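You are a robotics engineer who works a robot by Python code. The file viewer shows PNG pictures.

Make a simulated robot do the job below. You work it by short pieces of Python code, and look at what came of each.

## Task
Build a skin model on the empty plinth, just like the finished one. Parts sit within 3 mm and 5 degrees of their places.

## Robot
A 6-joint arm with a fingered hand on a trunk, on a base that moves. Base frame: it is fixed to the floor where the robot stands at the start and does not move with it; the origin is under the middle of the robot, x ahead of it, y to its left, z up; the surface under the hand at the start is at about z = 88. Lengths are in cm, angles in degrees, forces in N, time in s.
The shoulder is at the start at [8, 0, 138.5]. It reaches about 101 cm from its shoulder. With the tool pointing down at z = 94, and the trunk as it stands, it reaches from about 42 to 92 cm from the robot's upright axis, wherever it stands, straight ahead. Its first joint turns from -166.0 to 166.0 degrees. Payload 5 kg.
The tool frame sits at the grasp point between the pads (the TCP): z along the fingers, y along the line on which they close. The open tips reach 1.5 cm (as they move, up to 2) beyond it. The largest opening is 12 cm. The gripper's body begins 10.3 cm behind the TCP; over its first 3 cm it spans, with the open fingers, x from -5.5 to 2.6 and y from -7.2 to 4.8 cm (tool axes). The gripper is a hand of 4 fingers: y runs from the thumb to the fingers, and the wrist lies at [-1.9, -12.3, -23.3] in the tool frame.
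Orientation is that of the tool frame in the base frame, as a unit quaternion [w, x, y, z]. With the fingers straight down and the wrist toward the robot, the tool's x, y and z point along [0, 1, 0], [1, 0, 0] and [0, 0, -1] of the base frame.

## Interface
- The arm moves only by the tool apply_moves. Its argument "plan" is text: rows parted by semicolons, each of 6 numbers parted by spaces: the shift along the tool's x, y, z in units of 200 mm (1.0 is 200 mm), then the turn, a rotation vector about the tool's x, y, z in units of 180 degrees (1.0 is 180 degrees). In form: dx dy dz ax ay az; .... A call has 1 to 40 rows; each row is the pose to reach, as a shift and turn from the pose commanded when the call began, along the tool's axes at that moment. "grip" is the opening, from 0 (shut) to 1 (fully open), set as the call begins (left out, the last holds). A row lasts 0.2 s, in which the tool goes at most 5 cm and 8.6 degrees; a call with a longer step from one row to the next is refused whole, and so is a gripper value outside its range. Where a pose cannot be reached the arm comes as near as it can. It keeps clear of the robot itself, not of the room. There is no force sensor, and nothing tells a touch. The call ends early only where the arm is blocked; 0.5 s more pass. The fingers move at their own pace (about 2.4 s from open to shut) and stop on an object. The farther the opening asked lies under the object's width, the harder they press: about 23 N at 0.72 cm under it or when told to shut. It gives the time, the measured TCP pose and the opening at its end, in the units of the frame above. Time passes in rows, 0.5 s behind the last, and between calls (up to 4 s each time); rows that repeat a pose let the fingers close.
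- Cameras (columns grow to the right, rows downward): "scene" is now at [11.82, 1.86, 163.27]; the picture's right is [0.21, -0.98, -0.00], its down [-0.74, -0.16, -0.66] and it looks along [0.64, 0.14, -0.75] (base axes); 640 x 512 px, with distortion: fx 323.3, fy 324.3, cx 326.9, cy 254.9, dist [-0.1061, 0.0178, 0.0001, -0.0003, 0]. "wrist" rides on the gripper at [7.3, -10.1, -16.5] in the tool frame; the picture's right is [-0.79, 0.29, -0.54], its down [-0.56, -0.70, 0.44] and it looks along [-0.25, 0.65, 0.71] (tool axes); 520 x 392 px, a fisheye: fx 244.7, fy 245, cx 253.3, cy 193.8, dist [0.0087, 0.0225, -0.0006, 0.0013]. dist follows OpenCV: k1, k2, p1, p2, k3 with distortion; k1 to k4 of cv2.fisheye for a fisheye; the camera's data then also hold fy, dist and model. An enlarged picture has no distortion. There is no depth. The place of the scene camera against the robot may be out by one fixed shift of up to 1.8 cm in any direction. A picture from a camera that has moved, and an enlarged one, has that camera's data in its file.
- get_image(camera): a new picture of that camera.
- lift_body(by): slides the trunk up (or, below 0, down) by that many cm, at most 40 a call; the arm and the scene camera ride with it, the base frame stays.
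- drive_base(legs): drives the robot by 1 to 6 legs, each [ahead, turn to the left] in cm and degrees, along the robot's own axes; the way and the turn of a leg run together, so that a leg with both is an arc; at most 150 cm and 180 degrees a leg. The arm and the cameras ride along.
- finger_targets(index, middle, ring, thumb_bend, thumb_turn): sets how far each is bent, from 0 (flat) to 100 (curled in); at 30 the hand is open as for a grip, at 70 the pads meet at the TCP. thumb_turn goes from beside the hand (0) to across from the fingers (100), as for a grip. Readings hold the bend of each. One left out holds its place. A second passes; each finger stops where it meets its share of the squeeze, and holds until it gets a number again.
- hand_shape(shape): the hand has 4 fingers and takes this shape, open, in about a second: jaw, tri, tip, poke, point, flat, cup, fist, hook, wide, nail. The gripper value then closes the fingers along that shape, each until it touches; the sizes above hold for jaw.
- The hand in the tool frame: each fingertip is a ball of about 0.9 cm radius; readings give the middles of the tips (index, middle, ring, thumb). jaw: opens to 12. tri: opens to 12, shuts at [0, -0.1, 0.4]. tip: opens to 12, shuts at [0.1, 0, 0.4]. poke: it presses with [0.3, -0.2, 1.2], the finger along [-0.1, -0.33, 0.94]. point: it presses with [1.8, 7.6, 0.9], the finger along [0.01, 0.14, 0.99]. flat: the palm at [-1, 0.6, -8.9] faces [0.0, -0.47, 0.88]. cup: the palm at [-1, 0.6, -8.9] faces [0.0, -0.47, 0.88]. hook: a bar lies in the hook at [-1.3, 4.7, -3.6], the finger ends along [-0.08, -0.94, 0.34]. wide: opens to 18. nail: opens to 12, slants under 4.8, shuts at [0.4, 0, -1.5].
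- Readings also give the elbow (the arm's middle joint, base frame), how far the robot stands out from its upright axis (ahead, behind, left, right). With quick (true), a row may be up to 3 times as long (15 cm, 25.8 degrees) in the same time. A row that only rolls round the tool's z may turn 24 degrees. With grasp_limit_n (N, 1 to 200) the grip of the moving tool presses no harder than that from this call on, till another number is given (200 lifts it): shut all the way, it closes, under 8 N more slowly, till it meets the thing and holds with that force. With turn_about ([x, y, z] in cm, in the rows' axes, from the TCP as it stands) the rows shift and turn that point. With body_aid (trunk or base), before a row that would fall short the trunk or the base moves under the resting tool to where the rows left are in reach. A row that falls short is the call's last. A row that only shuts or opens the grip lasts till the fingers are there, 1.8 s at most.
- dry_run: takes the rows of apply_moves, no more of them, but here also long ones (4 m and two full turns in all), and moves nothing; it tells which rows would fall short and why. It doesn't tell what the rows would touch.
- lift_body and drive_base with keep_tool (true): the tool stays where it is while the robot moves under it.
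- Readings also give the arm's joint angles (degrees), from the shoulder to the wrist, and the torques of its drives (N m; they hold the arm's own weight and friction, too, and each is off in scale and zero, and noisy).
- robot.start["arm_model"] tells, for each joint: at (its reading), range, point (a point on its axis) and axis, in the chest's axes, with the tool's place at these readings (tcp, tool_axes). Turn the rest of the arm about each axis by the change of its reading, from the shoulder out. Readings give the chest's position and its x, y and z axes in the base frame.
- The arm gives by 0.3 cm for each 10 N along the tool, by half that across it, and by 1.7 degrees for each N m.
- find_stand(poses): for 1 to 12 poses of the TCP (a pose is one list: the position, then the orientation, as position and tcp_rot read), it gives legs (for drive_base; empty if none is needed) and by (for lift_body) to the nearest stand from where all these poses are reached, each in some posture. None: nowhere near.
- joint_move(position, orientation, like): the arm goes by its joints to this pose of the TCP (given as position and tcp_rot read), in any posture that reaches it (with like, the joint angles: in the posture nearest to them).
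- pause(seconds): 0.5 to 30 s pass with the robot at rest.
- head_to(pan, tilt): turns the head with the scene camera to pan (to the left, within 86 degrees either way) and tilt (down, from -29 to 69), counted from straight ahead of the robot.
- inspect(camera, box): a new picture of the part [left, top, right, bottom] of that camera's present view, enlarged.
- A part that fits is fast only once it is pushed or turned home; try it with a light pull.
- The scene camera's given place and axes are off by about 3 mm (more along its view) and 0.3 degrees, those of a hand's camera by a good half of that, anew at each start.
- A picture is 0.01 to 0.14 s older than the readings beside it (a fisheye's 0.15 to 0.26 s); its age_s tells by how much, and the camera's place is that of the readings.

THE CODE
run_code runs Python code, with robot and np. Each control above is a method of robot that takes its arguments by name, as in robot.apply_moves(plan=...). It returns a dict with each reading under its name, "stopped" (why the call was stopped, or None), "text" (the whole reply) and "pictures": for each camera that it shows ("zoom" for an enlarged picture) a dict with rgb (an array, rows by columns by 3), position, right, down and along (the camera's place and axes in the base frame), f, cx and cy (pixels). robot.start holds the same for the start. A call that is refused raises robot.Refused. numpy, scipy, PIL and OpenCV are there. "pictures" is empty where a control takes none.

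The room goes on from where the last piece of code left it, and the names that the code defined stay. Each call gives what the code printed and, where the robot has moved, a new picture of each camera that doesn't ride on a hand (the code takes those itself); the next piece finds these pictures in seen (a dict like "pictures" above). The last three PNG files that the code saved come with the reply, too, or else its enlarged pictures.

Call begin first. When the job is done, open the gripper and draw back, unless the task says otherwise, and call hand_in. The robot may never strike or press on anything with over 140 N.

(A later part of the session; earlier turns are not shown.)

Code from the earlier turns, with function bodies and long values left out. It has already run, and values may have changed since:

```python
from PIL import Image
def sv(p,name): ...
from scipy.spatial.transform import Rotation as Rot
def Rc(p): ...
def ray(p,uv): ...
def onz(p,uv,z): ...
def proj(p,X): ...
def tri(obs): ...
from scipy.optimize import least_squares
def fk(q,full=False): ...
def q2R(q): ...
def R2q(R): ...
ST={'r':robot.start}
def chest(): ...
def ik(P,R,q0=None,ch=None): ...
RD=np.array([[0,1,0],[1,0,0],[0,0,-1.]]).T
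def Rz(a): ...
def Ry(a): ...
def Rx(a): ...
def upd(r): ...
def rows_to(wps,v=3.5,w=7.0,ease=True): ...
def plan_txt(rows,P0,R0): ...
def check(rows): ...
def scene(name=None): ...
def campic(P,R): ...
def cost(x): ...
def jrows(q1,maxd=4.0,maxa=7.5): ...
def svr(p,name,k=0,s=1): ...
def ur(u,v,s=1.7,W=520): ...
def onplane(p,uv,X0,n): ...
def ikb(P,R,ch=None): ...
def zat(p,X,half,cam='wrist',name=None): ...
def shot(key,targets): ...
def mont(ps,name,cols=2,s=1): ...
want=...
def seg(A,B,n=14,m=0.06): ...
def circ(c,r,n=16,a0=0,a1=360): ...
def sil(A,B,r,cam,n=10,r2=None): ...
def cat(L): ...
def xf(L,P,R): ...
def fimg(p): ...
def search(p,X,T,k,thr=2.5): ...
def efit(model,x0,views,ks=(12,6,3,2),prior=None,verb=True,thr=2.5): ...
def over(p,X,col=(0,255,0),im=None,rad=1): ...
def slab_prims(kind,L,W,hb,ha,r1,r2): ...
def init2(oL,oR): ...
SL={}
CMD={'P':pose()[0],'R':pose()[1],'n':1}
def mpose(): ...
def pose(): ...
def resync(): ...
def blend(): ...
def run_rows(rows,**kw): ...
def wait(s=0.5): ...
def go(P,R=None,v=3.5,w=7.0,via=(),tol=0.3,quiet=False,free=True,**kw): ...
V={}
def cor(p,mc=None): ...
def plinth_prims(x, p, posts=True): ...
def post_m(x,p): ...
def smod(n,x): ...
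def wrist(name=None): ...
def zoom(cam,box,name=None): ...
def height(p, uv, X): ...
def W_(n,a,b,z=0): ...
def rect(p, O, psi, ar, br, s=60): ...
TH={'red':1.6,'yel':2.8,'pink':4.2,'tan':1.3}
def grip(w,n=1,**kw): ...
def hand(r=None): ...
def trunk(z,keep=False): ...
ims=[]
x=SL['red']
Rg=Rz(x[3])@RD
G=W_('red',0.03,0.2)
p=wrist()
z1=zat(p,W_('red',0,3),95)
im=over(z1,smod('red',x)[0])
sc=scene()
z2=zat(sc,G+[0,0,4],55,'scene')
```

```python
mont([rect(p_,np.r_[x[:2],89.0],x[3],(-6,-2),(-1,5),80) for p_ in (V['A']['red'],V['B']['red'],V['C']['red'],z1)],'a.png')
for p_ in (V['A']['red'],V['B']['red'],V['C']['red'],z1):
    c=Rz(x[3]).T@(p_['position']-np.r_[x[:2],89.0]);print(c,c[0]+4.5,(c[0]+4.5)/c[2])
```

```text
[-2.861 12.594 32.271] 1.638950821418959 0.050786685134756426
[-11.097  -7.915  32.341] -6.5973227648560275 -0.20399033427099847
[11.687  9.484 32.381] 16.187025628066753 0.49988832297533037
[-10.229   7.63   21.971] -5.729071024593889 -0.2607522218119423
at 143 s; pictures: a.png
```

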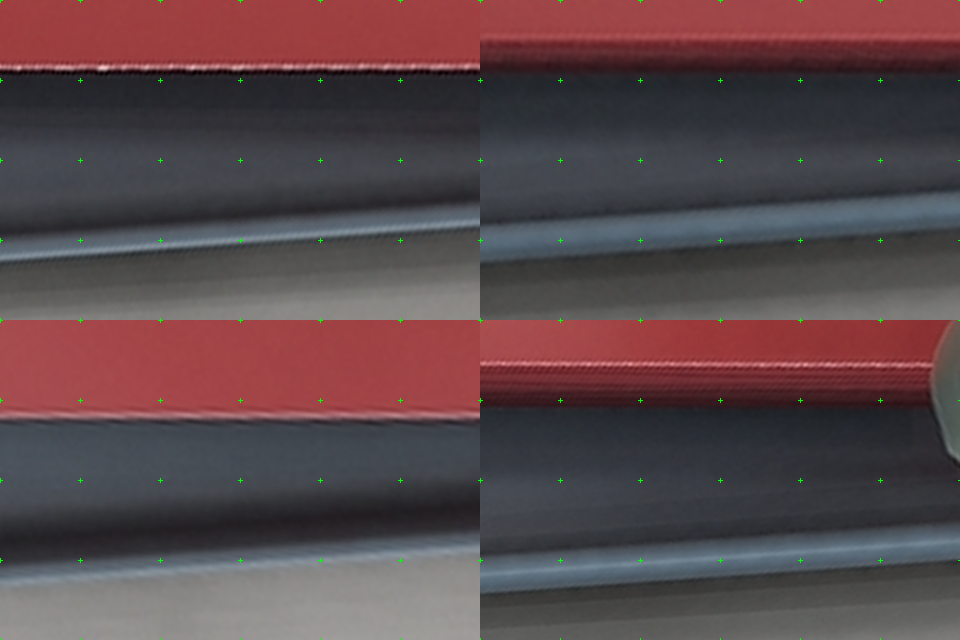

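```python
CP0=np.array([7.30,-10.13,-16.42])
Cs=[q2R(Vv[k]['r']['tcp_rot']).T@Rc(Vv[k]['full']) for Vv in (V,) for k in want]
CR1=Rot.from_matrix(Cs).mean().as_matrix()   # corrected camera axes in the tool frame
CP1=np.mean([q2R(V[k]['r']['tcp_rot']).T@(V[k]['full']['position']-V[k]['r']['position']) for k in want],0);print(CP1)
def tcp_of(p):
    R=Rc(p)@CR1.T;return np.array(p['position'])-R@CP1,R
def ball(p,c,r,n=24):
    v=c-p['position'];D=np.linalg.norm(v);v/=D;a=np.cross(v,[0,0,1]);a/=np.linalg.norm(a);b=np.cross(v,a);t=np.linspace(0,2*np.pi,n,endpoint=False)[:,None]
    return c+r*(np.cos(t)*a+np.sin(t)*b)
def ori(R): return np.degrees(Rot.from_matrix(R@RD.T).as_euler('xyz')).round(2)
grip(6.1);hand()
p=wrist();Pt,Rt=tcp_of(p);print(Pt,ori(Rt),pose()[0],ori(pose()[1]),mpose()[0])
z1=zat(p,W_('red',0,3),85);z3=zat(p,Pt+Rt@[0,4,0.5],33);z4=zat(p,Pt+Rt@[0,-4,0.5],45)
tips=np.array(ST['r']['fingertips'])
B=np.vstack([ball(p,Pt+Rt@t,0.9) for t in tips[[0,1,3]]])
def vis_m(n,bmin=-2,holes=(1,)):
    W,L=5.6,15
    P=[seg((-W/2,L/2,0),(W/2,L/2,0),16),seg((W/2,L/2,0),(W/2,bmin+3,0),16),circ((1.2,6,0),.46,20)]
    P+=[seg((-W/2,L/2,0),(-W/2,{'red':1,'tan':1,'yel':3.1,'pink':5.3}[n],0),14)]
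    return P
m=lambda x,p:xf(vis_m('red'),x[:3],Rz(x[3]))
xr=efit(m,SL['red'],[z1],ks=(6,3,2));print(SL['red'])
xr=efit(m,SL['red'],[z1],ks=(6,3,2),prior=[9,9,1e-3,99])
mont([over(z3,B),over(z4,B)],'a.png')
```

```text
[  7.326 -10.154 -16.421]
tri w 6.07 tips [[1.03, 3.93, 0.54], [-1.18, 4.06, 0.54], [-3.23, -0.83, -6.62], [-0.06, -4.01, 0.3]] bend [50.0, 49.0, 95.0, 50.0, 100.0]
[64.403 20.437 94.584] [-0.2  -0.05 82.31] [64.405 20.55  94.487] [-0.08 -0.03 82.46] [64.41 20.47 94.6 ]
 fit [64.66  20.342 89.99  82.317] | med px [(0.07, 66)]
[64.604 20.514 89.966 82.503]
 fit [64.662 20.352 89.966 82.303] | med px [(0.11, 66)]
at 144 s; pictures: scene, a.png
```

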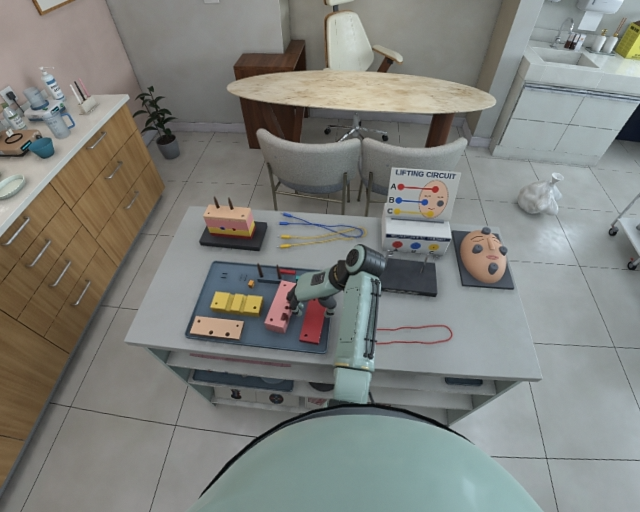

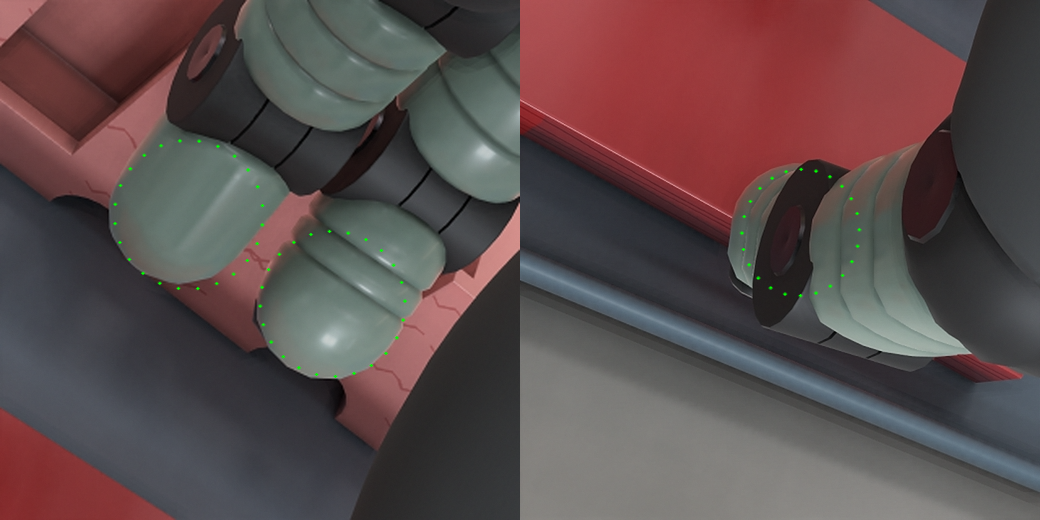

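```python
def rel(d=(0,0,0),rot=None,about=None,v=1.5,**kw):
    P,R=pose();Q=np.eye(3) if rot is None else rot
    P2=P+np.array(d,float)
    if about is not None: P2=P2+(Q-np.eye(3))@(P-np.array(about))
    return go(P2,Q@R,v=v,**kw)
def tq(): print('torques',ST['r']['joint torques'])
rel([0.03,0.07,-3],v=1.2);tq()
rel([0,0,-1.5],v=0.5,free=False);tq();hand()
grip(5.7);rel([0,0,-0.15],free=False);tq()
grip(0,n=3);hand();tq()
p=wrist();z1=zat(p,W_('red',0,3),95);sc=scene();z2=zat(sc,G+[0,0,2],45,'scene')
mont([z1,z2],'a.png')
```

```text
at [64.3  20.73 91.54] err [-0.13  0.11  0.05] rot [0.09 0.08 0.09] w 6.07
torques [-0.07, 11.71, 0.4, 10.05, 1.84, 0.19, -0.4]
at [64.43 20.71 90.04] err [0.02 0.07 0.04] rot [-0.05 -0.04  0.07] w 5.92
torques [0.42, 10.58, 0.63, 8.07, 1.29, 0.01, -0.5]
tri w 5.92 tips [[1.03, 3.93, 0.54], [-1.02, 3.9, 0.5], [-3.23, -0.83, -6.62], [0.07, -3.85, 0.41]] bend [50.0, 50.0, 95.0, 52.0, 100.0]
at [64.51 20.81 90.04] err [0.1  0.17 0.19] rot [-0.05 -0.04  0.07] w 5.71
torques [0.46, 10.66, 0.54, 8.79, 1.58, 0.22, -0.5]
tri w 4.86 tips [[1.21, 3.33, 0.56], [-1.03, 3.43, 0.49], [-3.28, -0.68, -7.69], [-0.06, -3.48, 0.43]] bend [53.0, 53.0, 100.0, 54.0, 100.0]
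torques [0.36, 10.64, -0.04, 9.17, 1.7, 0.05, -0.52]
at 151 s; pictures: scene, a.png
```

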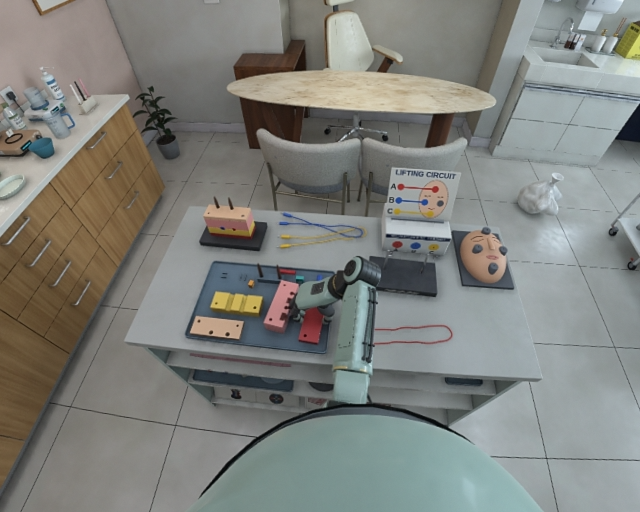

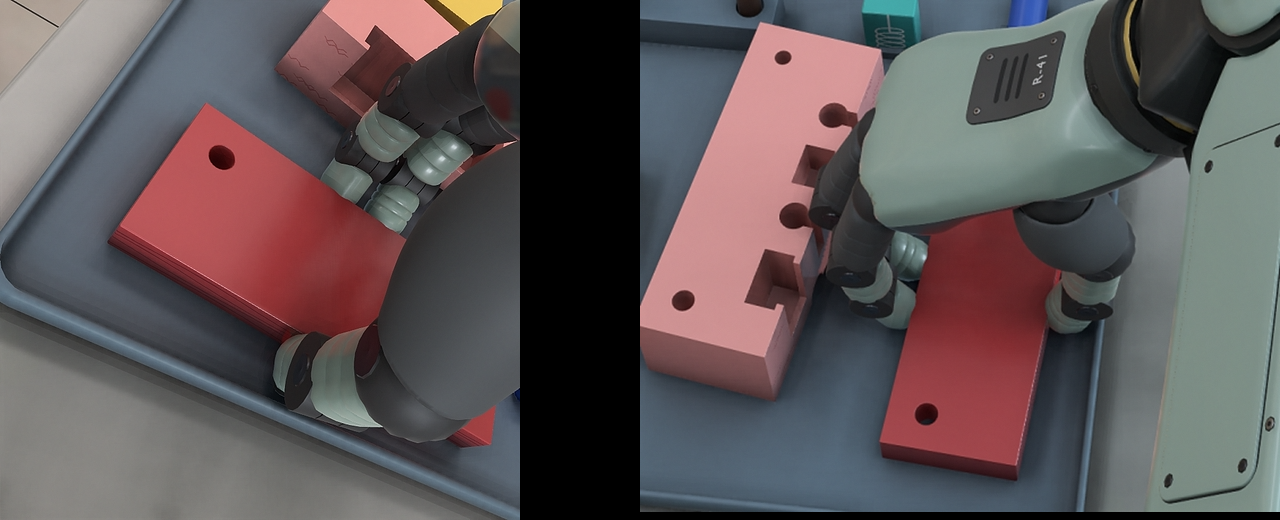

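```python
rel([0,0,1.5],v=0.5);rel([0,-0.3,5],v=1);hand()
def RV(x): return Rot.from_rotvec(np.radians(x)).as_matrix()
def inhand_prims(n):
    W,L,h=5.6,15,TH[n]
    P=[seg((-W/2,L/2,0),(W/2,L/2,0),16),seg((W/2,L/2,0),(W/2,{'yel':3.1}.get(n,-1.0),0),18),circ((1.2,6,0),.46,20)]
    P+=[seg((-W/2,L/2,0),(-W/2,{'red':2.2,'tan':2.2,'yel':3.1,'pink':5.3}[n],0),12),seg((-W/2,L/2,-h),(-W/2,{'pink':3.1}.get(n,2.2),-h),12),seg((-W/2,L/2,0),(-W/2,L/2,-h),6,.15)]
    P+=[seg((-W/2,-L/2,-h),(-W/2,-6,-h),6,.1),seg((-W/2,-L/2,0),(-W/2,-L/2,-h),6,.15)]
    if n=='red' or n=='tan': P+=[seg((-W/2,-L/2,0),(-2.0,-L/2,0),5,.15)]
    if n=='tan': P+=[circ((-1.85,1.2,0),.65,12,-60,120)]
    return P
def inhand(n,x0=None,ks=(14,8,4,2),prims=None,name='a.png'):
    p=wrist();Pt,Rt=tcp_of(p);Rb=Rt@RD.T
    # pose of the slab in the "level" tool frame (x ahead = fingers, y = tool x, z up)
    x0=np.array([0,-0.2,0.0,0,0,0]) if x0 is None else x0
    pr=prims or inhand_prims(n)
    m=lambda x,p:xf(pr,Pt+Rb@x[:3],Rb@RV(x[3:]))
    vs=[zat(p,Pt+Rb@(x0[:3]+[0,4,-TH[n]/2]),72),zat(p,Pt+Rb@(x0[:3]+[-2.8,-6.5,-TH[n]/2]),40)]
    x=efit(m,x0,vs,ks=ks,prior=[2,2,2,10,10,10])
    mont([over(v,m(x,0)[0]) for v in vs],name)
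    Pw=Pt+Rb@x[:3];Rw=Rb@RV(x[3:]);print(' world',Pw,np.degrees(Rot.from_matrix(Rw).as_euler('xyz')).round(2))
    return x,Pw,Rw,p
xh,Pw,Rw,p=inhand('red',np.array([0,-0.25,-0.05,0,0,0]))
```

```text
at [64.37 20.7  91.26] err [-0.04  0.06 -0.09] rot [ 0.07 -0.05 -0.16] w 4.87
at [64.4  20.39 96.43] err [-0.    0.04  0.1 ] rot [ 0.05 -0.04 -0.13] w 4.8
tri w 4.8 tips [[1.1, 3.43, 0.5], [-1.03, 3.43, 0.49], [-3.32, -0.5, -7.81], [-0.06, -3.48, 0.43]] bend [53.0, 53.0, 100.0, 55.0, 100.0]
 fit [ 0.053 -0.188 -0.031 -0.196 -0.472 -0.652] | med px [(0.29, 83), (0.16, 14)]
 world [64.63  20.489 96.255] [-0.34 -0.5  81.85]
at 155 s; pictures: scene, a.png
```

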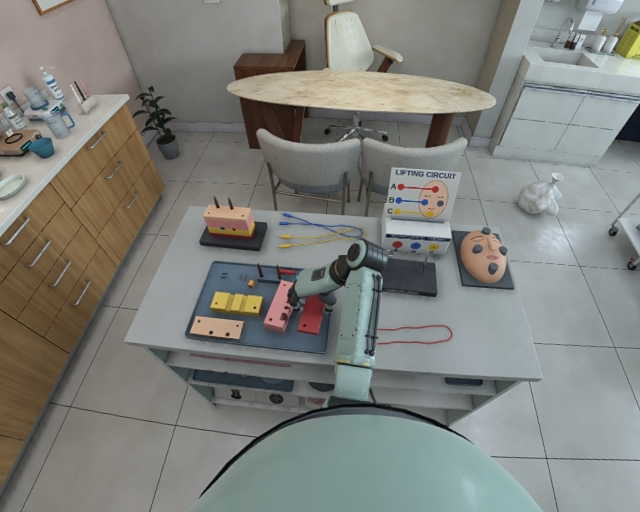

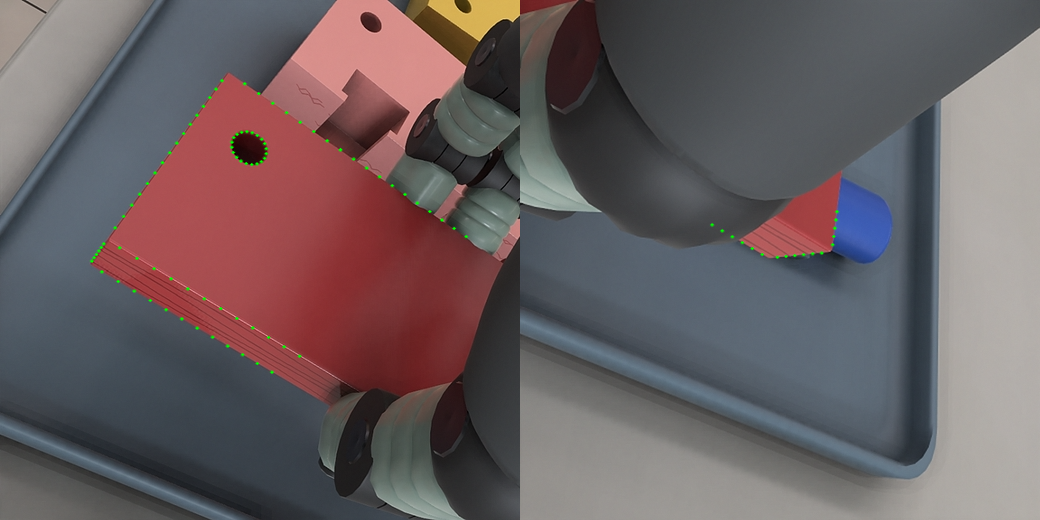

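```python
def pl_prims(g,cam,parts='LRBFlr'):
    hl,hw,zb,rL,rR=g;P=[];e=0.07
    if 'L' in parts: P+=[seg((-hw,hl,-e),(hw,hl,-e),16,.1)]
    if 'R' in parts: P+=[seg((-hw,-hl,-e),(hw,-hl,-e),16,.1)]
    if 'B' in parts: P+=[seg((hw,hl,-e),(hw,-hl,-e),24,.05)]
    if 'b' in parts: P+=[seg((hw,hl,-e),(hw,7,-e),8,.1)]
    if 'F' in parts: P+=[seg((-hw,hl,zb),(-hw,-hl,zb),24,.05)]
    if 'l' in parts: P+=sil((1.2,6,.6),(1.2,6,9),rL,cam,16)
    if 'r' in parts: P+=sil((1.2,-6,.6),(1.2,-6,9),rR,cam,16)
    return P
res_={}
for k in ('p1','p2','p3'):
    def m(x,p):
        R=Rz(x[3]);cam=R.T@(p['position']-x[:3])
        return xf(pl_prims(x[4:],cam,'LRBFlr' if p is V[k]['pl'] else ('l' if p is V[k]['pL'] else 'r')),x[:3],R)
    res_[k]=efit(m,[81.2,-6.88,90.5,-5.7,10.95,5.95,-2.4,.39,.29],[V[k][n] for n in ('pl','pL','pR')],ks=(8,5,3,2))
    ims=[over(V[k]['pl'],m(res_[k],V[k]['pl'])[0])] if k=='p1' else ims+[over(V[k]['pl'],m(res_[k],V[k]['pl'])[0])]
PSI=-5.7;PC=np.array([81.2,-6.88,90.5])
def PW(a,b,z): return PC+Rz(PSI)@[a,b,z]
go(PW(-4.5,0.2,13),Rz(PSI+0.6)@RD,v=2.5,w=5,via=[([68,15,102],Rz(60)@RD),([72,3,104],Rz(25)@RD)])
xh,Pw,Rw,p=inhand('red',xh,name='b.png');mont(ims+[p],'a.png',2,0.8)
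```

```text
fit [81.174 -6.912 90.9   -5.524 10.905  5.838 -2.76   0.397  0.295] | med px [(0.14, 139), (0.35, 31), (0.34, 31)]
 fit [81.121 -6.847 90.496 -5.307 11.     6.113 -1.24   0.389  0.296] | med px [(0.11, 141), (0.15, 30), (0.18, 30)]
 fit [81.039 -6.924 90.703 -5.469 10.95   5.872 -2.814  0.401  0.301] | med px [(0.11, 134), (0.34, 32), (0.42, 27)]
at [ 76.93  -6.31 103.46] err [ 0.19 -0.08 -0.04] rot [-0.32  0.01  0.16] w 4.76
 fit [ 0.058 -0.184 -0.029 -0.051  0.203 -0.641] | med px [(0.21, 83), (0.05, 15)]
 world [ 76.784  -6.335 103.52 ] [-0.2   0.21 -5.62]
at 160 s; pictures: scene, b.png, a.png
```

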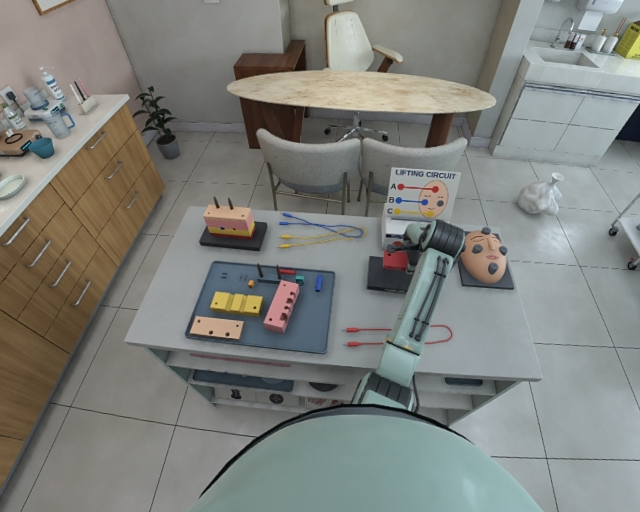

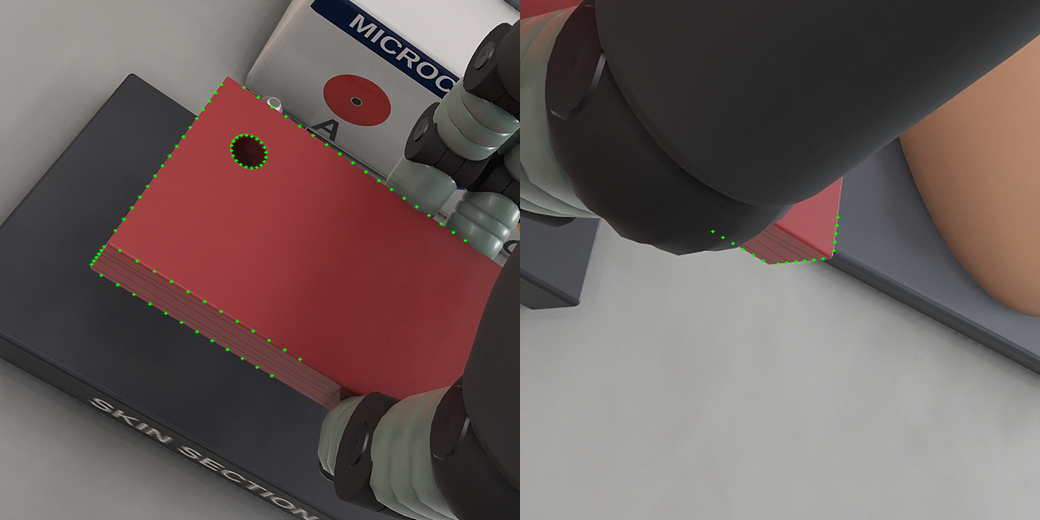

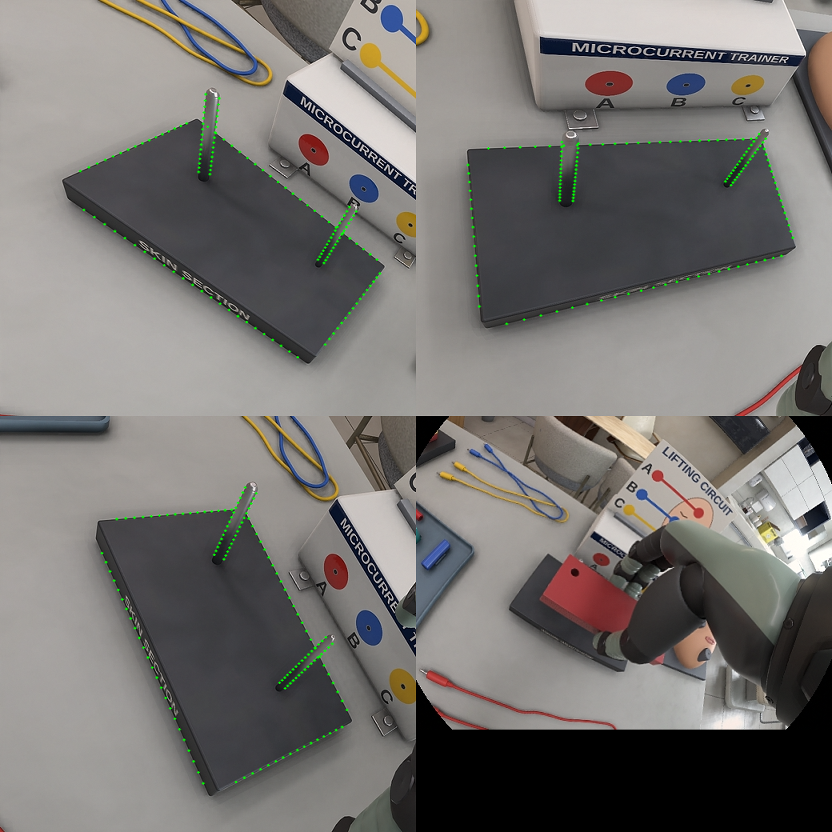

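```python
ks3=('p1','p2','p3')
def mm(x,i,n,p):
    y=x[5+6*i:11+6*i];R=Rz(y[3])@RV([y[4],y[5],0]);cam=R.T@(p['position']-y[:3])
    return xf(pl_prims(x[:5],cam,{'pl':'LRBFlr','pL':'l','pR':'r'}[n]),y[:3],R)
x=np.r_[[11,6,-2.5,.4,.3],np.concatenate([np.r_[res_[k][:2],90.5,res_[k][3],0,0] for k in ks3])]
it=[(i,n,V[k][n]) for i,k in enumerate(ks3) for n in ('pl','pL','pR')]
for kk in (7,4,2.5,2):
    M=[search(p_,*mm(x,i,n,p_),kk) for i,n,p_ in it]
    def f(x): return np.concatenate([((proj(p_,mm(x,i,n,p_)[0])-m[0])*m[1]).sum(1)[m[2]] for (i,n,p_),m in zip(it,M)]+[x[5:].reshape(3,6)[:,4:].ravel()/0.15])
    s=least_squares(f,x,loss='cauchy',f_scale=0.7,x_scale='jac');x=s.x
print(np.median(np.abs(s.fun)),x[:5],'\n',x[5:].reshape(3,6));PG=x[:5].copy()
for i,k in enumerate(ks3):
    y=x[5+6*i:11+6*i];R=Rz(y[3])@RV([y[4],y[5],0])
    print([np.round(height(V[k][n],uv,y[:3]+R@[1.2,b,9.7])-np.array([y[2],0]),3) for n,uv,b in (('pL',{'p1':(308.5,124.5),'p2':(275,134.5),'p3':(354,124)}[k],6),('pR',{'p1':(341.5,118.5),'p2':(347.5,150.5),'p3':(367,132)}[k],-6))])
def plfit(p,name='a.png',bb=7.5,fb=(10.5,-1),ks=(8,4,2),fr=True):
    hl,hw,zb=PG[:3];e=.07
    P=[seg((-hw,hl,-e),(hw,hl,-e),24,.06),seg((hw,hl,-e),(hw,bb,-e),12,.08),seg((-hw,fb[0],zb),(-hw,fb[1],zb),20,0)]
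    if fr: P+=[seg((-hw,-8.5,zb),(-hw,-10.7,zb),8,0),seg((-hw+.2,-hl,-e),(-hw+1.6,-hl,-e),6,0)]
    m=lambda x,p:xf(P,x[:3],Rz(x[3]))
    vs=[zat(p,PW(0,9,0),60),zat(p,PW(-6,-4,-1),65)]
    x=efit(m,np.r_[PC,PSI],vs,ks=ks,prior=[1,1,.3,2])
    tip=x[:3]+Rz(x[3])@[1.2,6,HP_]
    mont([over(v,np.vstack([m(x,0)[0],circ(tip,.17,8)[0]])) for v in vs],name);return x
HP_=9.7
xp=plfit(p)
```

```text
0.15443036347276923 [10.972  5.984 -2.215  0.394  0.297] 
 [[81.202 -6.883 90.682 -5.387  0.319 -0.021]
 [81.142 -6.839 90.646 -5.356  0.121 -0.164]
 [81.028 -6.9   90.585 -5.438  0.204  0.201]]
[array([9.713, 0.042]), array([9.668, 0.002])]
[array([9.797, 0.01 ]), array([9.713, 0.015])]
[array([9.669, 0.008]), array([9.687, 0.023])]
 fit [81.081 -6.847 90.568 -5.47 ] | med px [(0.16, 50), (0.04, 27)]
at 160 s; pictures: a.png
```

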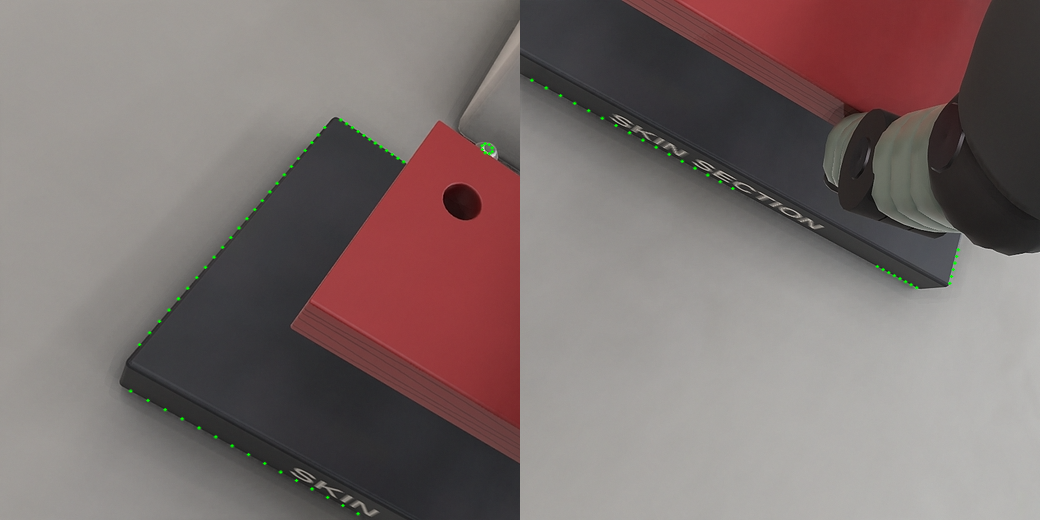

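```python
def align(Pw,Rw,Pt_,Rt_,v=1.5,**kw):
    Q=Rt_@Rw.T;print(' shift',(Pt_-Pw).round(3),'turn',np.degrees(Rot.from_matrix(Q).as_rotvec()).round(2))
    p=wrist();Pc,_=tcp_of(p)
    return rel(Pt_-Pw+(Q-np.eye(3))@(Pc-Pw),rot=Q,v=v,**kw)
def holes_err(n,Pw,Rw,xp):
    R=Rz(xp[3]);o=[]
    for b in (6,-6):
        d=R.T@(Pw+Rw@[1.2,b,-TH[n]]-xp[:3])-[1.2,b,0];o.append(d)
    print(' hole bottoms rel. to post feet',np.round(o,3).tolist());return np.array(o)
PC=xp[:3].copy();PSI=xp[3]
align(Pw,Rw,PW(0,0,HP_+TH['red']+0.4),Rz(PSI))
xh,Pw,Rw,p=inhand('red',xh,ks=(6,3,2),name='b.png');xp=plfit(p,bb=9.3,fb=(10.5,-7));holes_err('red',Pw,Rw,xp)
```

```text
shift [ 4.297 -0.512 -1.252] turn [ 0.18 -0.22  0.15]
at [ 81.08  -6.69 102.26] err [0.   0.07 0.02] rot [0.37 0.04 0.14] w 4.76
 fit [ 0.054 -0.19  -0.04  -0.08   0.106 -0.607] | med px [(0.13, 83), (0.06, 14)]
 world [ 81.084  -6.804 102.15 ] [ 0.41 -0.13 -5.39]
 fit [81.161 -6.826 90.481 -5.415] | med px [(0.26, 47), (0.35, 31)]
 hole bottoms rel. to post feet [[-0.077, 0.027, 10.114], [-0.071, 0.027, 10.028]]
at 162 s; pictures: scene, b.png, a.png
```

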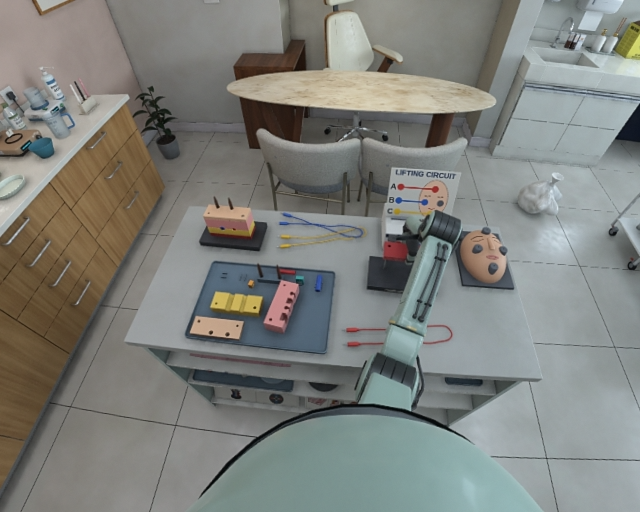

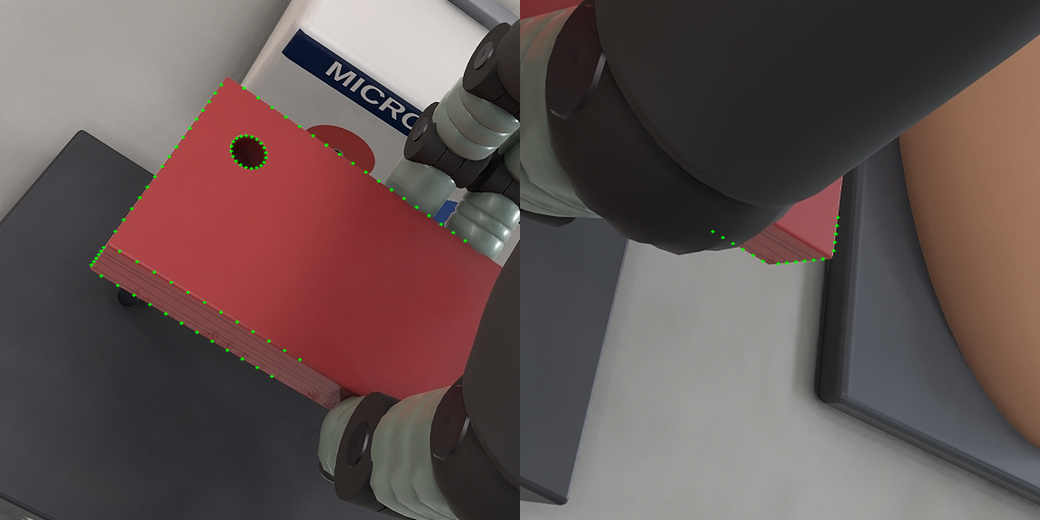

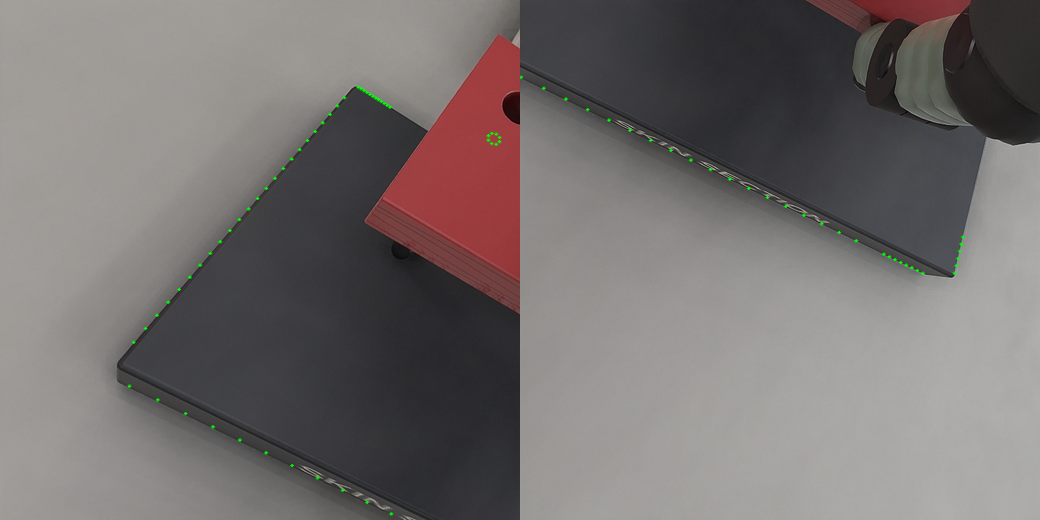

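```python
tq();rel(Rz(PSI)@[0.05,-0.02,0],quiet=True)
rel([0,0,-0.9],v=0.2,free=False);tq()
xh2,Pw,Rw,p=inhand('red',xh,ks=(8,4,2),name='b.png')
if np.abs(xh2-xh)[:3].max()<0.15 and np.abs(xh2-xh)[3:].max()<1.5:
    rel([0,0,-1.6],v=0.25,free=False);tq()
    xh2,Pw,Rw,p=inhand('red',xh,ks=(8,4,2),name='b.png')
```

```text
torques [0.5, 18.13, 0.28, 12.05, 1.07, 1.38, -0.48]
at [ 81.26  -6.84 101.26] err [ 0.14 -0.08 -0.1 ] rot [0.23 0.03 0.09] w 4.76
torques [0.18, 18.43, 0.16, 12.09, 1.12, 1.37, -0.51]
 fit [ 0.054 -0.19  -0.033 -0.107  0.153 -0.537] | med px [(0.19, 83), (0.14, 15)]
 world [ 81.158  -6.833 101.23 ] [ 0.4  -0.   -5.41]
at [81.31 -6.66 99.75] err [ 0.19  0.1  -0.01] rot [ 0.15 -0.05 -0.07] w 4.76
torques [-0.63, 18.38, 0.82, 12.35, 1.49, 1.27, -0.35]
 fit [ 0.055 -0.198 -0.051 -0.288  0.133 -0.577] | med px [(0.13, 81), (0.18, 15)]
 world [81.152 -6.947 99.758] [ 0.18 -0.14 -5.52]
at 168 s; pictures: scene, b.png
```

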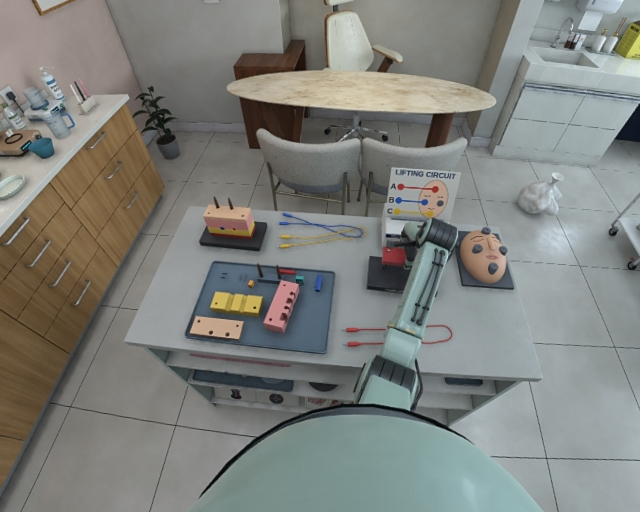

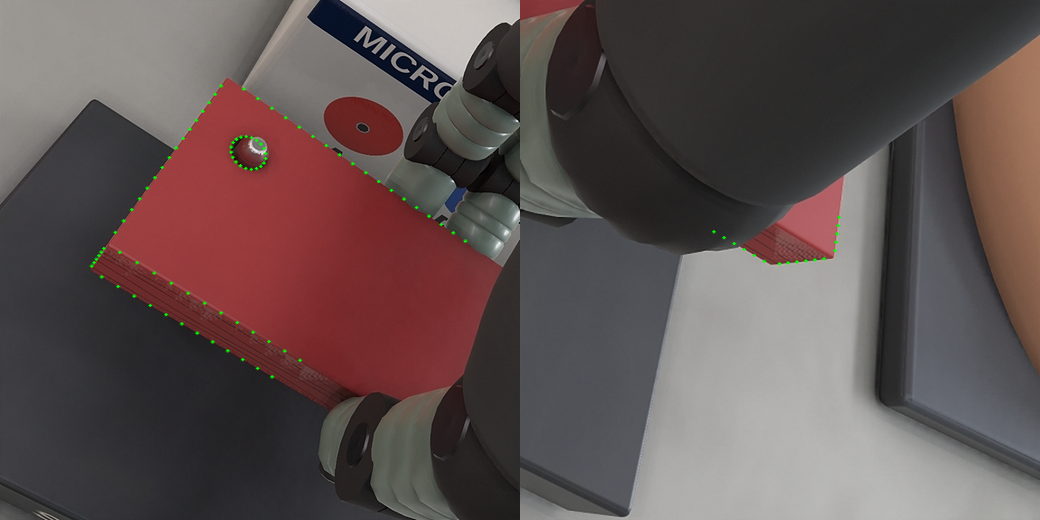

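```python
def slide(n,xh,ztop,step=2.5,v=0.4,prims=None):
    for i in range(8):
        x2,Pw,Rw,p=inhand(n,xh,ks=(8,4,2),name='b.png',prims=prims)
        if np.abs(x2-xh)[:3].max()>0.25 or np.abs(x2-xh)[3:].max()>2.0: print('SHIFTED');return False
        dz=Pw[2]-ztop
        if dz<0.13: return True
        rel([0,0,-min(step,dz)],v=v,free=False);tq()
    return False
ok=slide('red',xh,92.17);print(ok)
sc=scene();zat(sc,PW(0,0,4),45,'scene','a.png')
```

```text
fit [ 0.055 -0.198 -0.051 -0.285  0.127 -0.581] | med px [(0.12, 81), (0.13, 15)]
 world [81.151 -6.947 99.758] [ 0.18 -0.15 -5.52]
at [81.03 -6.7  97.14] err [-0.09  0.06 -0.12] rot [ 0.15 -0.05  0.09] w 4.76
torques [-0.39, 17.76, 0.2, 11.86, 1.4, 1.28, -0.34]
 fit [ 0.058 -0.2   -0.054 -0.29   0.03  -0.494] | med px [(0.13, 77), (0.1, 15)]
 world [81.197 -6.941 97.142] [ 0.13 -0.14 -5.39]
at [81.09 -6.86 94.69] err [-0.03 -0.1  -0.07] rot [0.23 0.03 0.09] w 4.76
torques [0.26, 18.27, 0.35, 12.6, 1.13, 1.26, -0.46]
 fit [ 0.053 -0.191 -0.053 -0.07  -0.02  -0.53 ] | med px [(0.19, 76), (0.14, 15)]
 world [81.08  -6.997 94.599] [ 0.5  -0.1  -5.38]
at [81.27 -6.78 92.26] err [ 0.15 -0.02 -0.07] rot [0.23 0.03 0.09] w 4.76
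torques [0.59, 17.72, 0.31, 12.39, 1.16, 1.34, -0.43]
 fit [ 0.052 -0.195 -0.049 -0.324 -0.322 -0.566] | med px [(0.3, 74), (0.23, 15)]
 world [81.169 -6.911 92.209] [ 0.24 -0.49 -5.44]
True
at 175 s; pictures: scene, b.png, a.png
```

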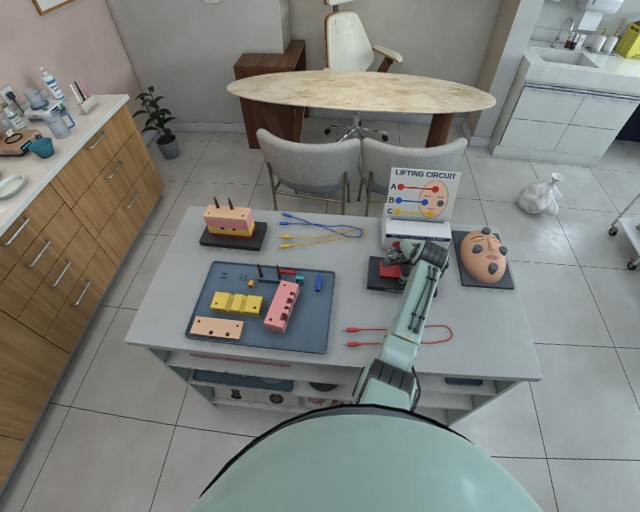

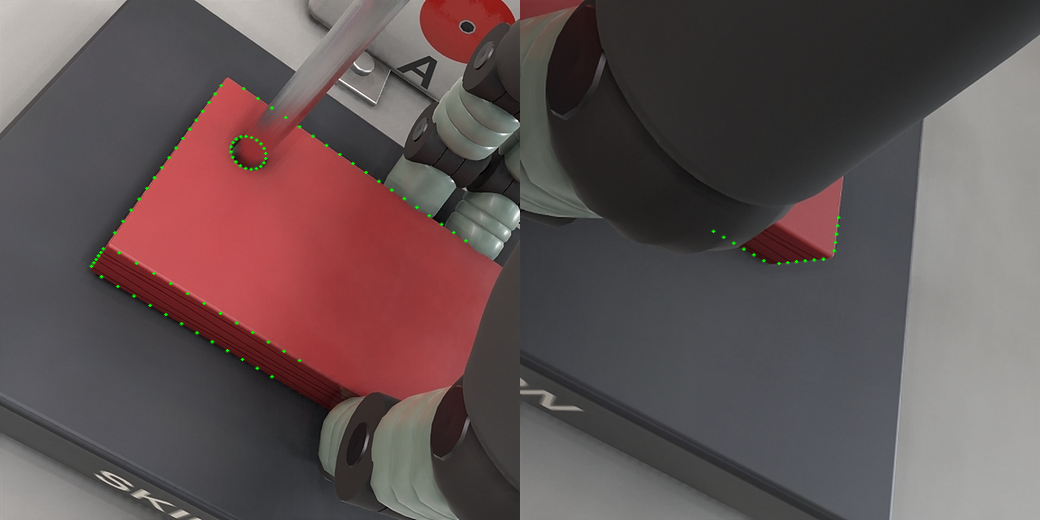

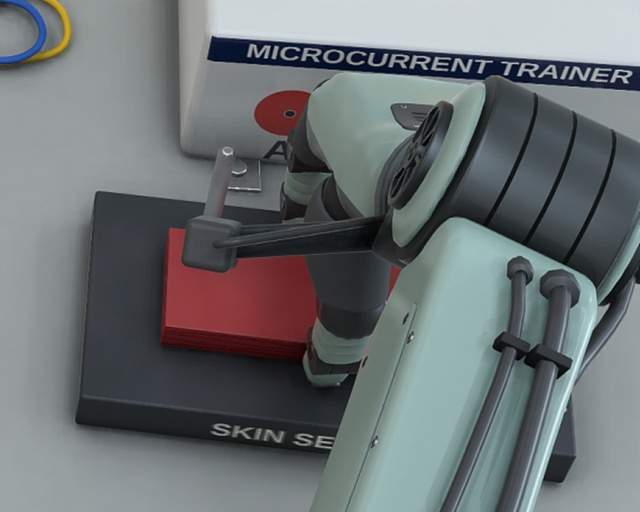

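```python
grip(7.2);rel([0,0,12.5],v=1.5)
c_,C_=chest()
for dx,dy in ((0,0),(3,0),(0,4),(3,5),(0,10)):
  s=''
  for cz in (132,135,138,141,144,147):
    es=[]
    for P,y in (([67.9,44.3,91],176.4),([67.9,44.3,95],176.4),([67.5,43,99],160)):
        q,e,pts=ikb(np.array(P,float),Rz(y)@RD,(np.array([c_[0]+dx,c_[1]+dy,cz]),C_));es.append(e)
        if P[2]==91:q0=q
    s+=' %d:%s'%(cz,np.round(es,1).tolist())
  print(dx,dy,s,q0.round(0))
for cz in (146,151,155): print([(ikb(np.array(P,float),Rz(y)@RD,(np.array([c_[0],c_[1],cz]),C_))[1].__round__(1)) for P,y in (([65,21,91],-97),([65,21,96],-97),([65,21,91],-70),([65,21,96],-70),([65,21,91],110),([65,21,96],110))])
```

```text
at [ 80.95  -6.62 104.91] err [-0.17  0.14  0.08] rot [0.23 0.03 0.09] w 7.14
0 0  132:[1.2, 1.9, 4.4] 135:[0.8, 1.4, 4.0] 138:[0.0, 1.0, 3.7] 141:[0.6, 0.3, 3.0] 144:[1.4, 0.3, 2.0] 147:[2.3, 1.1, 0.8] [ -30.   60.    0.   12.   18. -101. -150.]
3 0  132:[3.2, 3.9, 6.5] 135:[2.8, 3.4, 6.0] 138:[1.9, 2.8, 5.5] 141:[0.8, 2.2, 5.1] 144:[0.0, 1.2, 4.1] 147:[0.5, 0.0, 2.8] [ -31.   59.    0.   12.   19. -102. -149.]
0 4  132:[2.5, 3.3, 5.6] 135:[1.9, 2.7, 5.1] 138:[1.3, 2.1, 4.6] 141:[0.3, 1.6, 4.2] 144:[0.2, 0.7, 3.4] 147:[1.1, 0.0, 2.3] [ -27.   59.    0.   12.   17. -103. -153.]
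3 5  132:[4.8, 5.9, 8.3] 135:[4.2, 5.0, 7.5] 138:[3.6, 4.4, 7.0] 141:[2.7, 3.7, 6.4] 144:[1.4, 3.0, 5.8] 147:[0.0, 1.8, 4.7] [ -27.   48.    0.   33.   18. -114. -149.]
0 10  132:[4.2, 5.5, 7.6] 135:[3.5, 4.4, 6.7] 138:[2.8, 3.7, 6.0] 141:[2.1, 3.0, 5.4] 144:[0.9, 2.4, 4.9] 147:[0.0, 1.3, 4.0] [ -22.   53.    0.   25.   15. -112. -156.]
[2.5, 5.6, 0.0, 0.0, 0.0, 2.9]
[0.0, 2.5, 0.0, 0.0, 0.0, 0.0]
[0.0, 0.0, 0.0, 0.0, 0.0, 0.0]
at 180 s; pictures: scene
```

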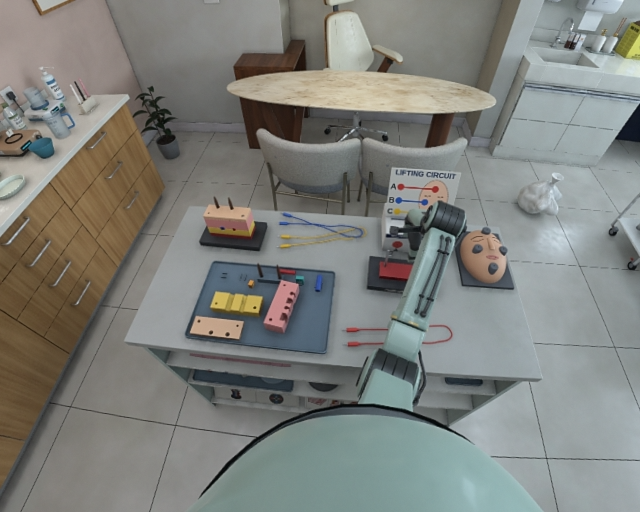

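```python
trunk(155)
go([60,23,105],Rz(-35)@RD,via=[([72,0,108],Rz(-15)@RD)])
p=wrist();z1=zat(p,SL['pink'][:3],80)
m=lambda x,p:smod('pink',x)
print(SL['pink']);xpk=efit(m,SL['pink'],[z1],ks=(25,14,7,3,2),prior=[9,9,.1,99])
im1=over(z1,m(xpk,0)[0])
x=SL['yel'];G=W_('yel',0,-0.0);Rg=Rz(x[3]+180)@RD
go([G[0],G[1],97],Rg,via=[([G[0]-2,G[1]-4,104],Rg)],grip=6.6/12)
p=wrist();z2=zat(p,W_('yel',0,-3),85)
def yel_rev():
    W,L=5.6,15
    return [seg((-W/2,-L/2,0),(W/2,-L/2,0),16),seg((W/2,-L/2,0),(W/2,-3.1,0),14),seg((-W/2,-L/2,0),(-W/2,-3.1,0),14),circ((1.2,-6,0),.36,20),seg((-W/2,-.9,0),(-W/2,1.3,0),6)]
m=lambda x,p:xf(yel_rev(),x[:3],Rz(x[3]))
xy=efit(m,SL['yel'],[z2],ks=(8,4,2),prior=[9,9,.1,99]);print(SL['yel'],tcp_of(p)[0],ori(tcp_of(p)[1]))
mont([im1,over(z2,m(xy,0)[0])],'a.png')
```

```text
trunk [9.23, 13.4, 154.78] [81.16, -6.6, 108.76]
at [ 60.03  22.96 104.86] err [ 0.03 -0.04 -0.14] rot [-0.26 -0.   -0.08] w 7.13
[67.616 30.109 92.588 78.454]
 fit [67.708 30.295 92.589 77.902] | med px [(0.06, 86)]
at [68.07 44.17 96.94] err [ 0.16 -0.13 -0.06] rot [ 0.01  0.16 -0.19] w 6.53
 fit [  67.889   44.236   91.199 -183.59 ] | med px [(0.07, 70)]
[  67.914   44.299   91.228 -183.619] [67.839 44.232 97.002] [ 0.03  0.09 -3.72]
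at 188 s; pictures: scene, a.png
```

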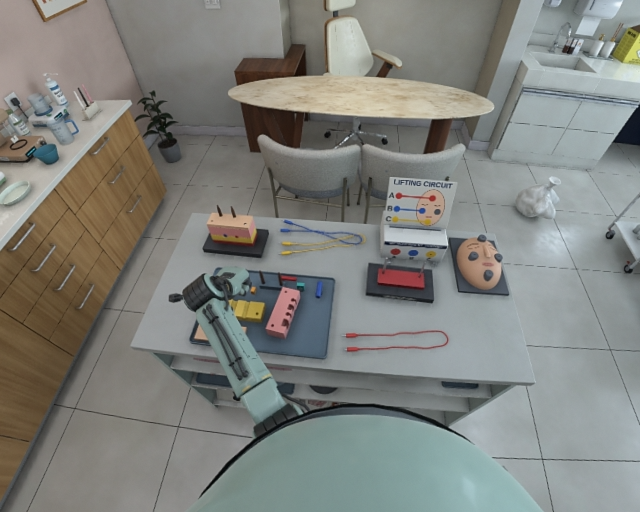

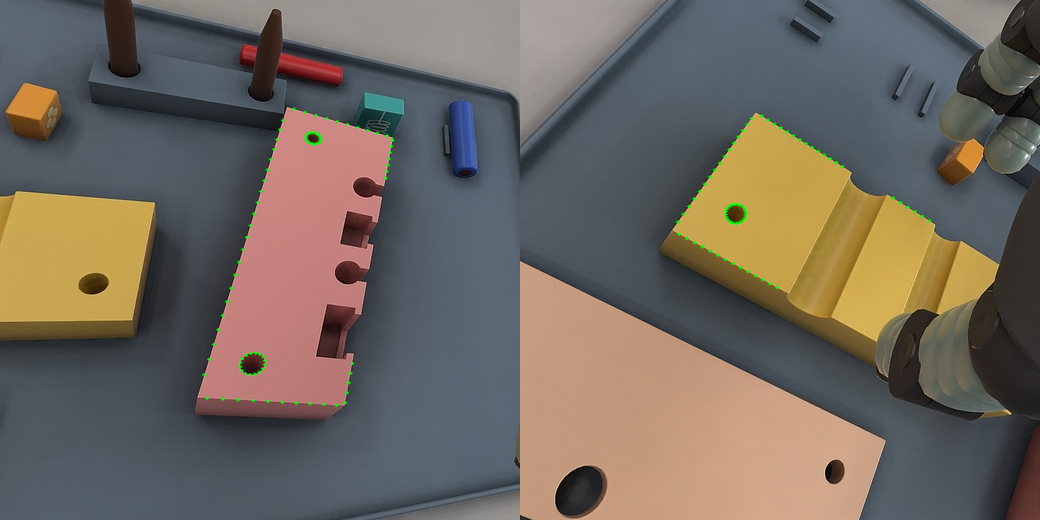

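```python
SL['pink']=xpk.copy()
Pt,Rt=tcp_of(p);tgt=xy[:3]+Rz(xy[3])@[-0.12,0.1,-0.65]
rel((tgt-Pt)*[1,1,0]+[0,0,-3.5],v=1.2);rel([0,0,(tgt-Pt)[2]+3.5],v=0.6,free=False);hand()
grip(0,n=3);hand()
rel([0,0,1.5],v=0.5);rel([0,0,4.5],v=1.2);hand()
p=wrist();zat(p,pose()[0]+[0,2,0],105,name='a.png')
```

```text
at [68.03 44.27 93.33] err [-0.09  0.11 -0.16] rot [ 0.    0.12 -0.14] w 6.53
at [68.02 44.37 90.55] err [-0.08  0.19  0.05] rot [ 0.    0.1  -0.11] w 6.53
tri w 6.53 tips [[1.08, 4.14, 0.53], [-1.12, 4.23, 0.5], [-3.29, -0.83, -6.54], [0.0, -4.24, 0.32]] bend [48.0, 48.0, 95.0, 49.0, 100.0]
tri w 4.9 tips [[1.12, 3.35, 0.53], [-1.2, 3.37, 0.43], [-3.24, -0.56, -7.62], [0.05, -3.57, 0.28]] bend [54.0, 54.0, 100.0, 55.0, 100.0]
at [68.18 44.15 91.82] err [ 0.08 -0.03 -0.18] rot [ 0.    0.1  -0.11] w 4.89
at [68.17 44.2  96.44] err [ 0.05  0.02 -0.02] rot [ 0.    0.08 -0.09] w 4.89
tri w 4.89 tips [[1.12, 3.35, 0.53], [-1.09, 3.43, 0.44], [-3.24, -0.56, -7.62], [0.05, -3.57, 0.28]] bend [54.0, 54.0, 100.0, 55.0, 100.0]
at 198 s; pictures: scene, a.png
```

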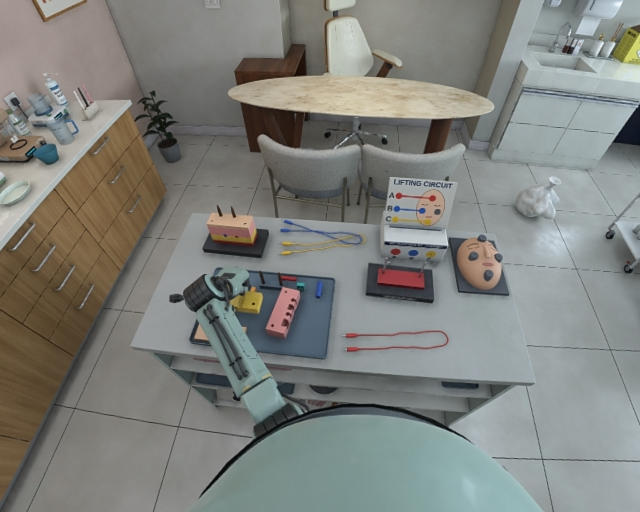

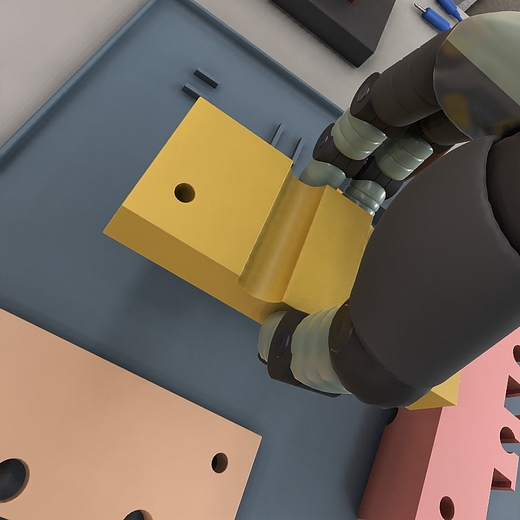

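```python
z0=pose()[0][2]
go([64.8,20.2,z0-1],Rz(-95)@RD,v=2,w=5,via=[([65.5,36,z0],Rz(-30)@RD),([65.5,24,z0],Rz(-80)@RD)],tol=0.4)
p=wrist();Pt,Rt=tcp_of(p);z2=zat(p,Pt+[2,0,0],100)
m=lambda x,p:xf(yel_rev()+[seg((2.8,-7.5,-2.8),(2.8,-3,-2.8),10)],x[:3],Rz(x[3])@RV([x[4],x[5],0]))
xy=efit(m,np.r_[Pt+[0,0,.65],85,0,0],[z2],ks=(12,8,4,2),prior=[2,2,.5,9,3,3]);print(Pt)
sc=scene();mont([over(z2,m(xy,0)[0]),zat(sc,Pt,50,'scene')],'a.png')
```

```text
at [64.89 20.26 95.44] err [ 0.09  0.06 -0.02] rot [-0.12 -0.11  0.3 ] w 4.77
 fit [64.862 20.428 96.148 86.695  0.364 -0.016] | med px [(0.08, 80)]
[64.874 20.434 95.601]
at 204 s; pictures: scene, a.png
```

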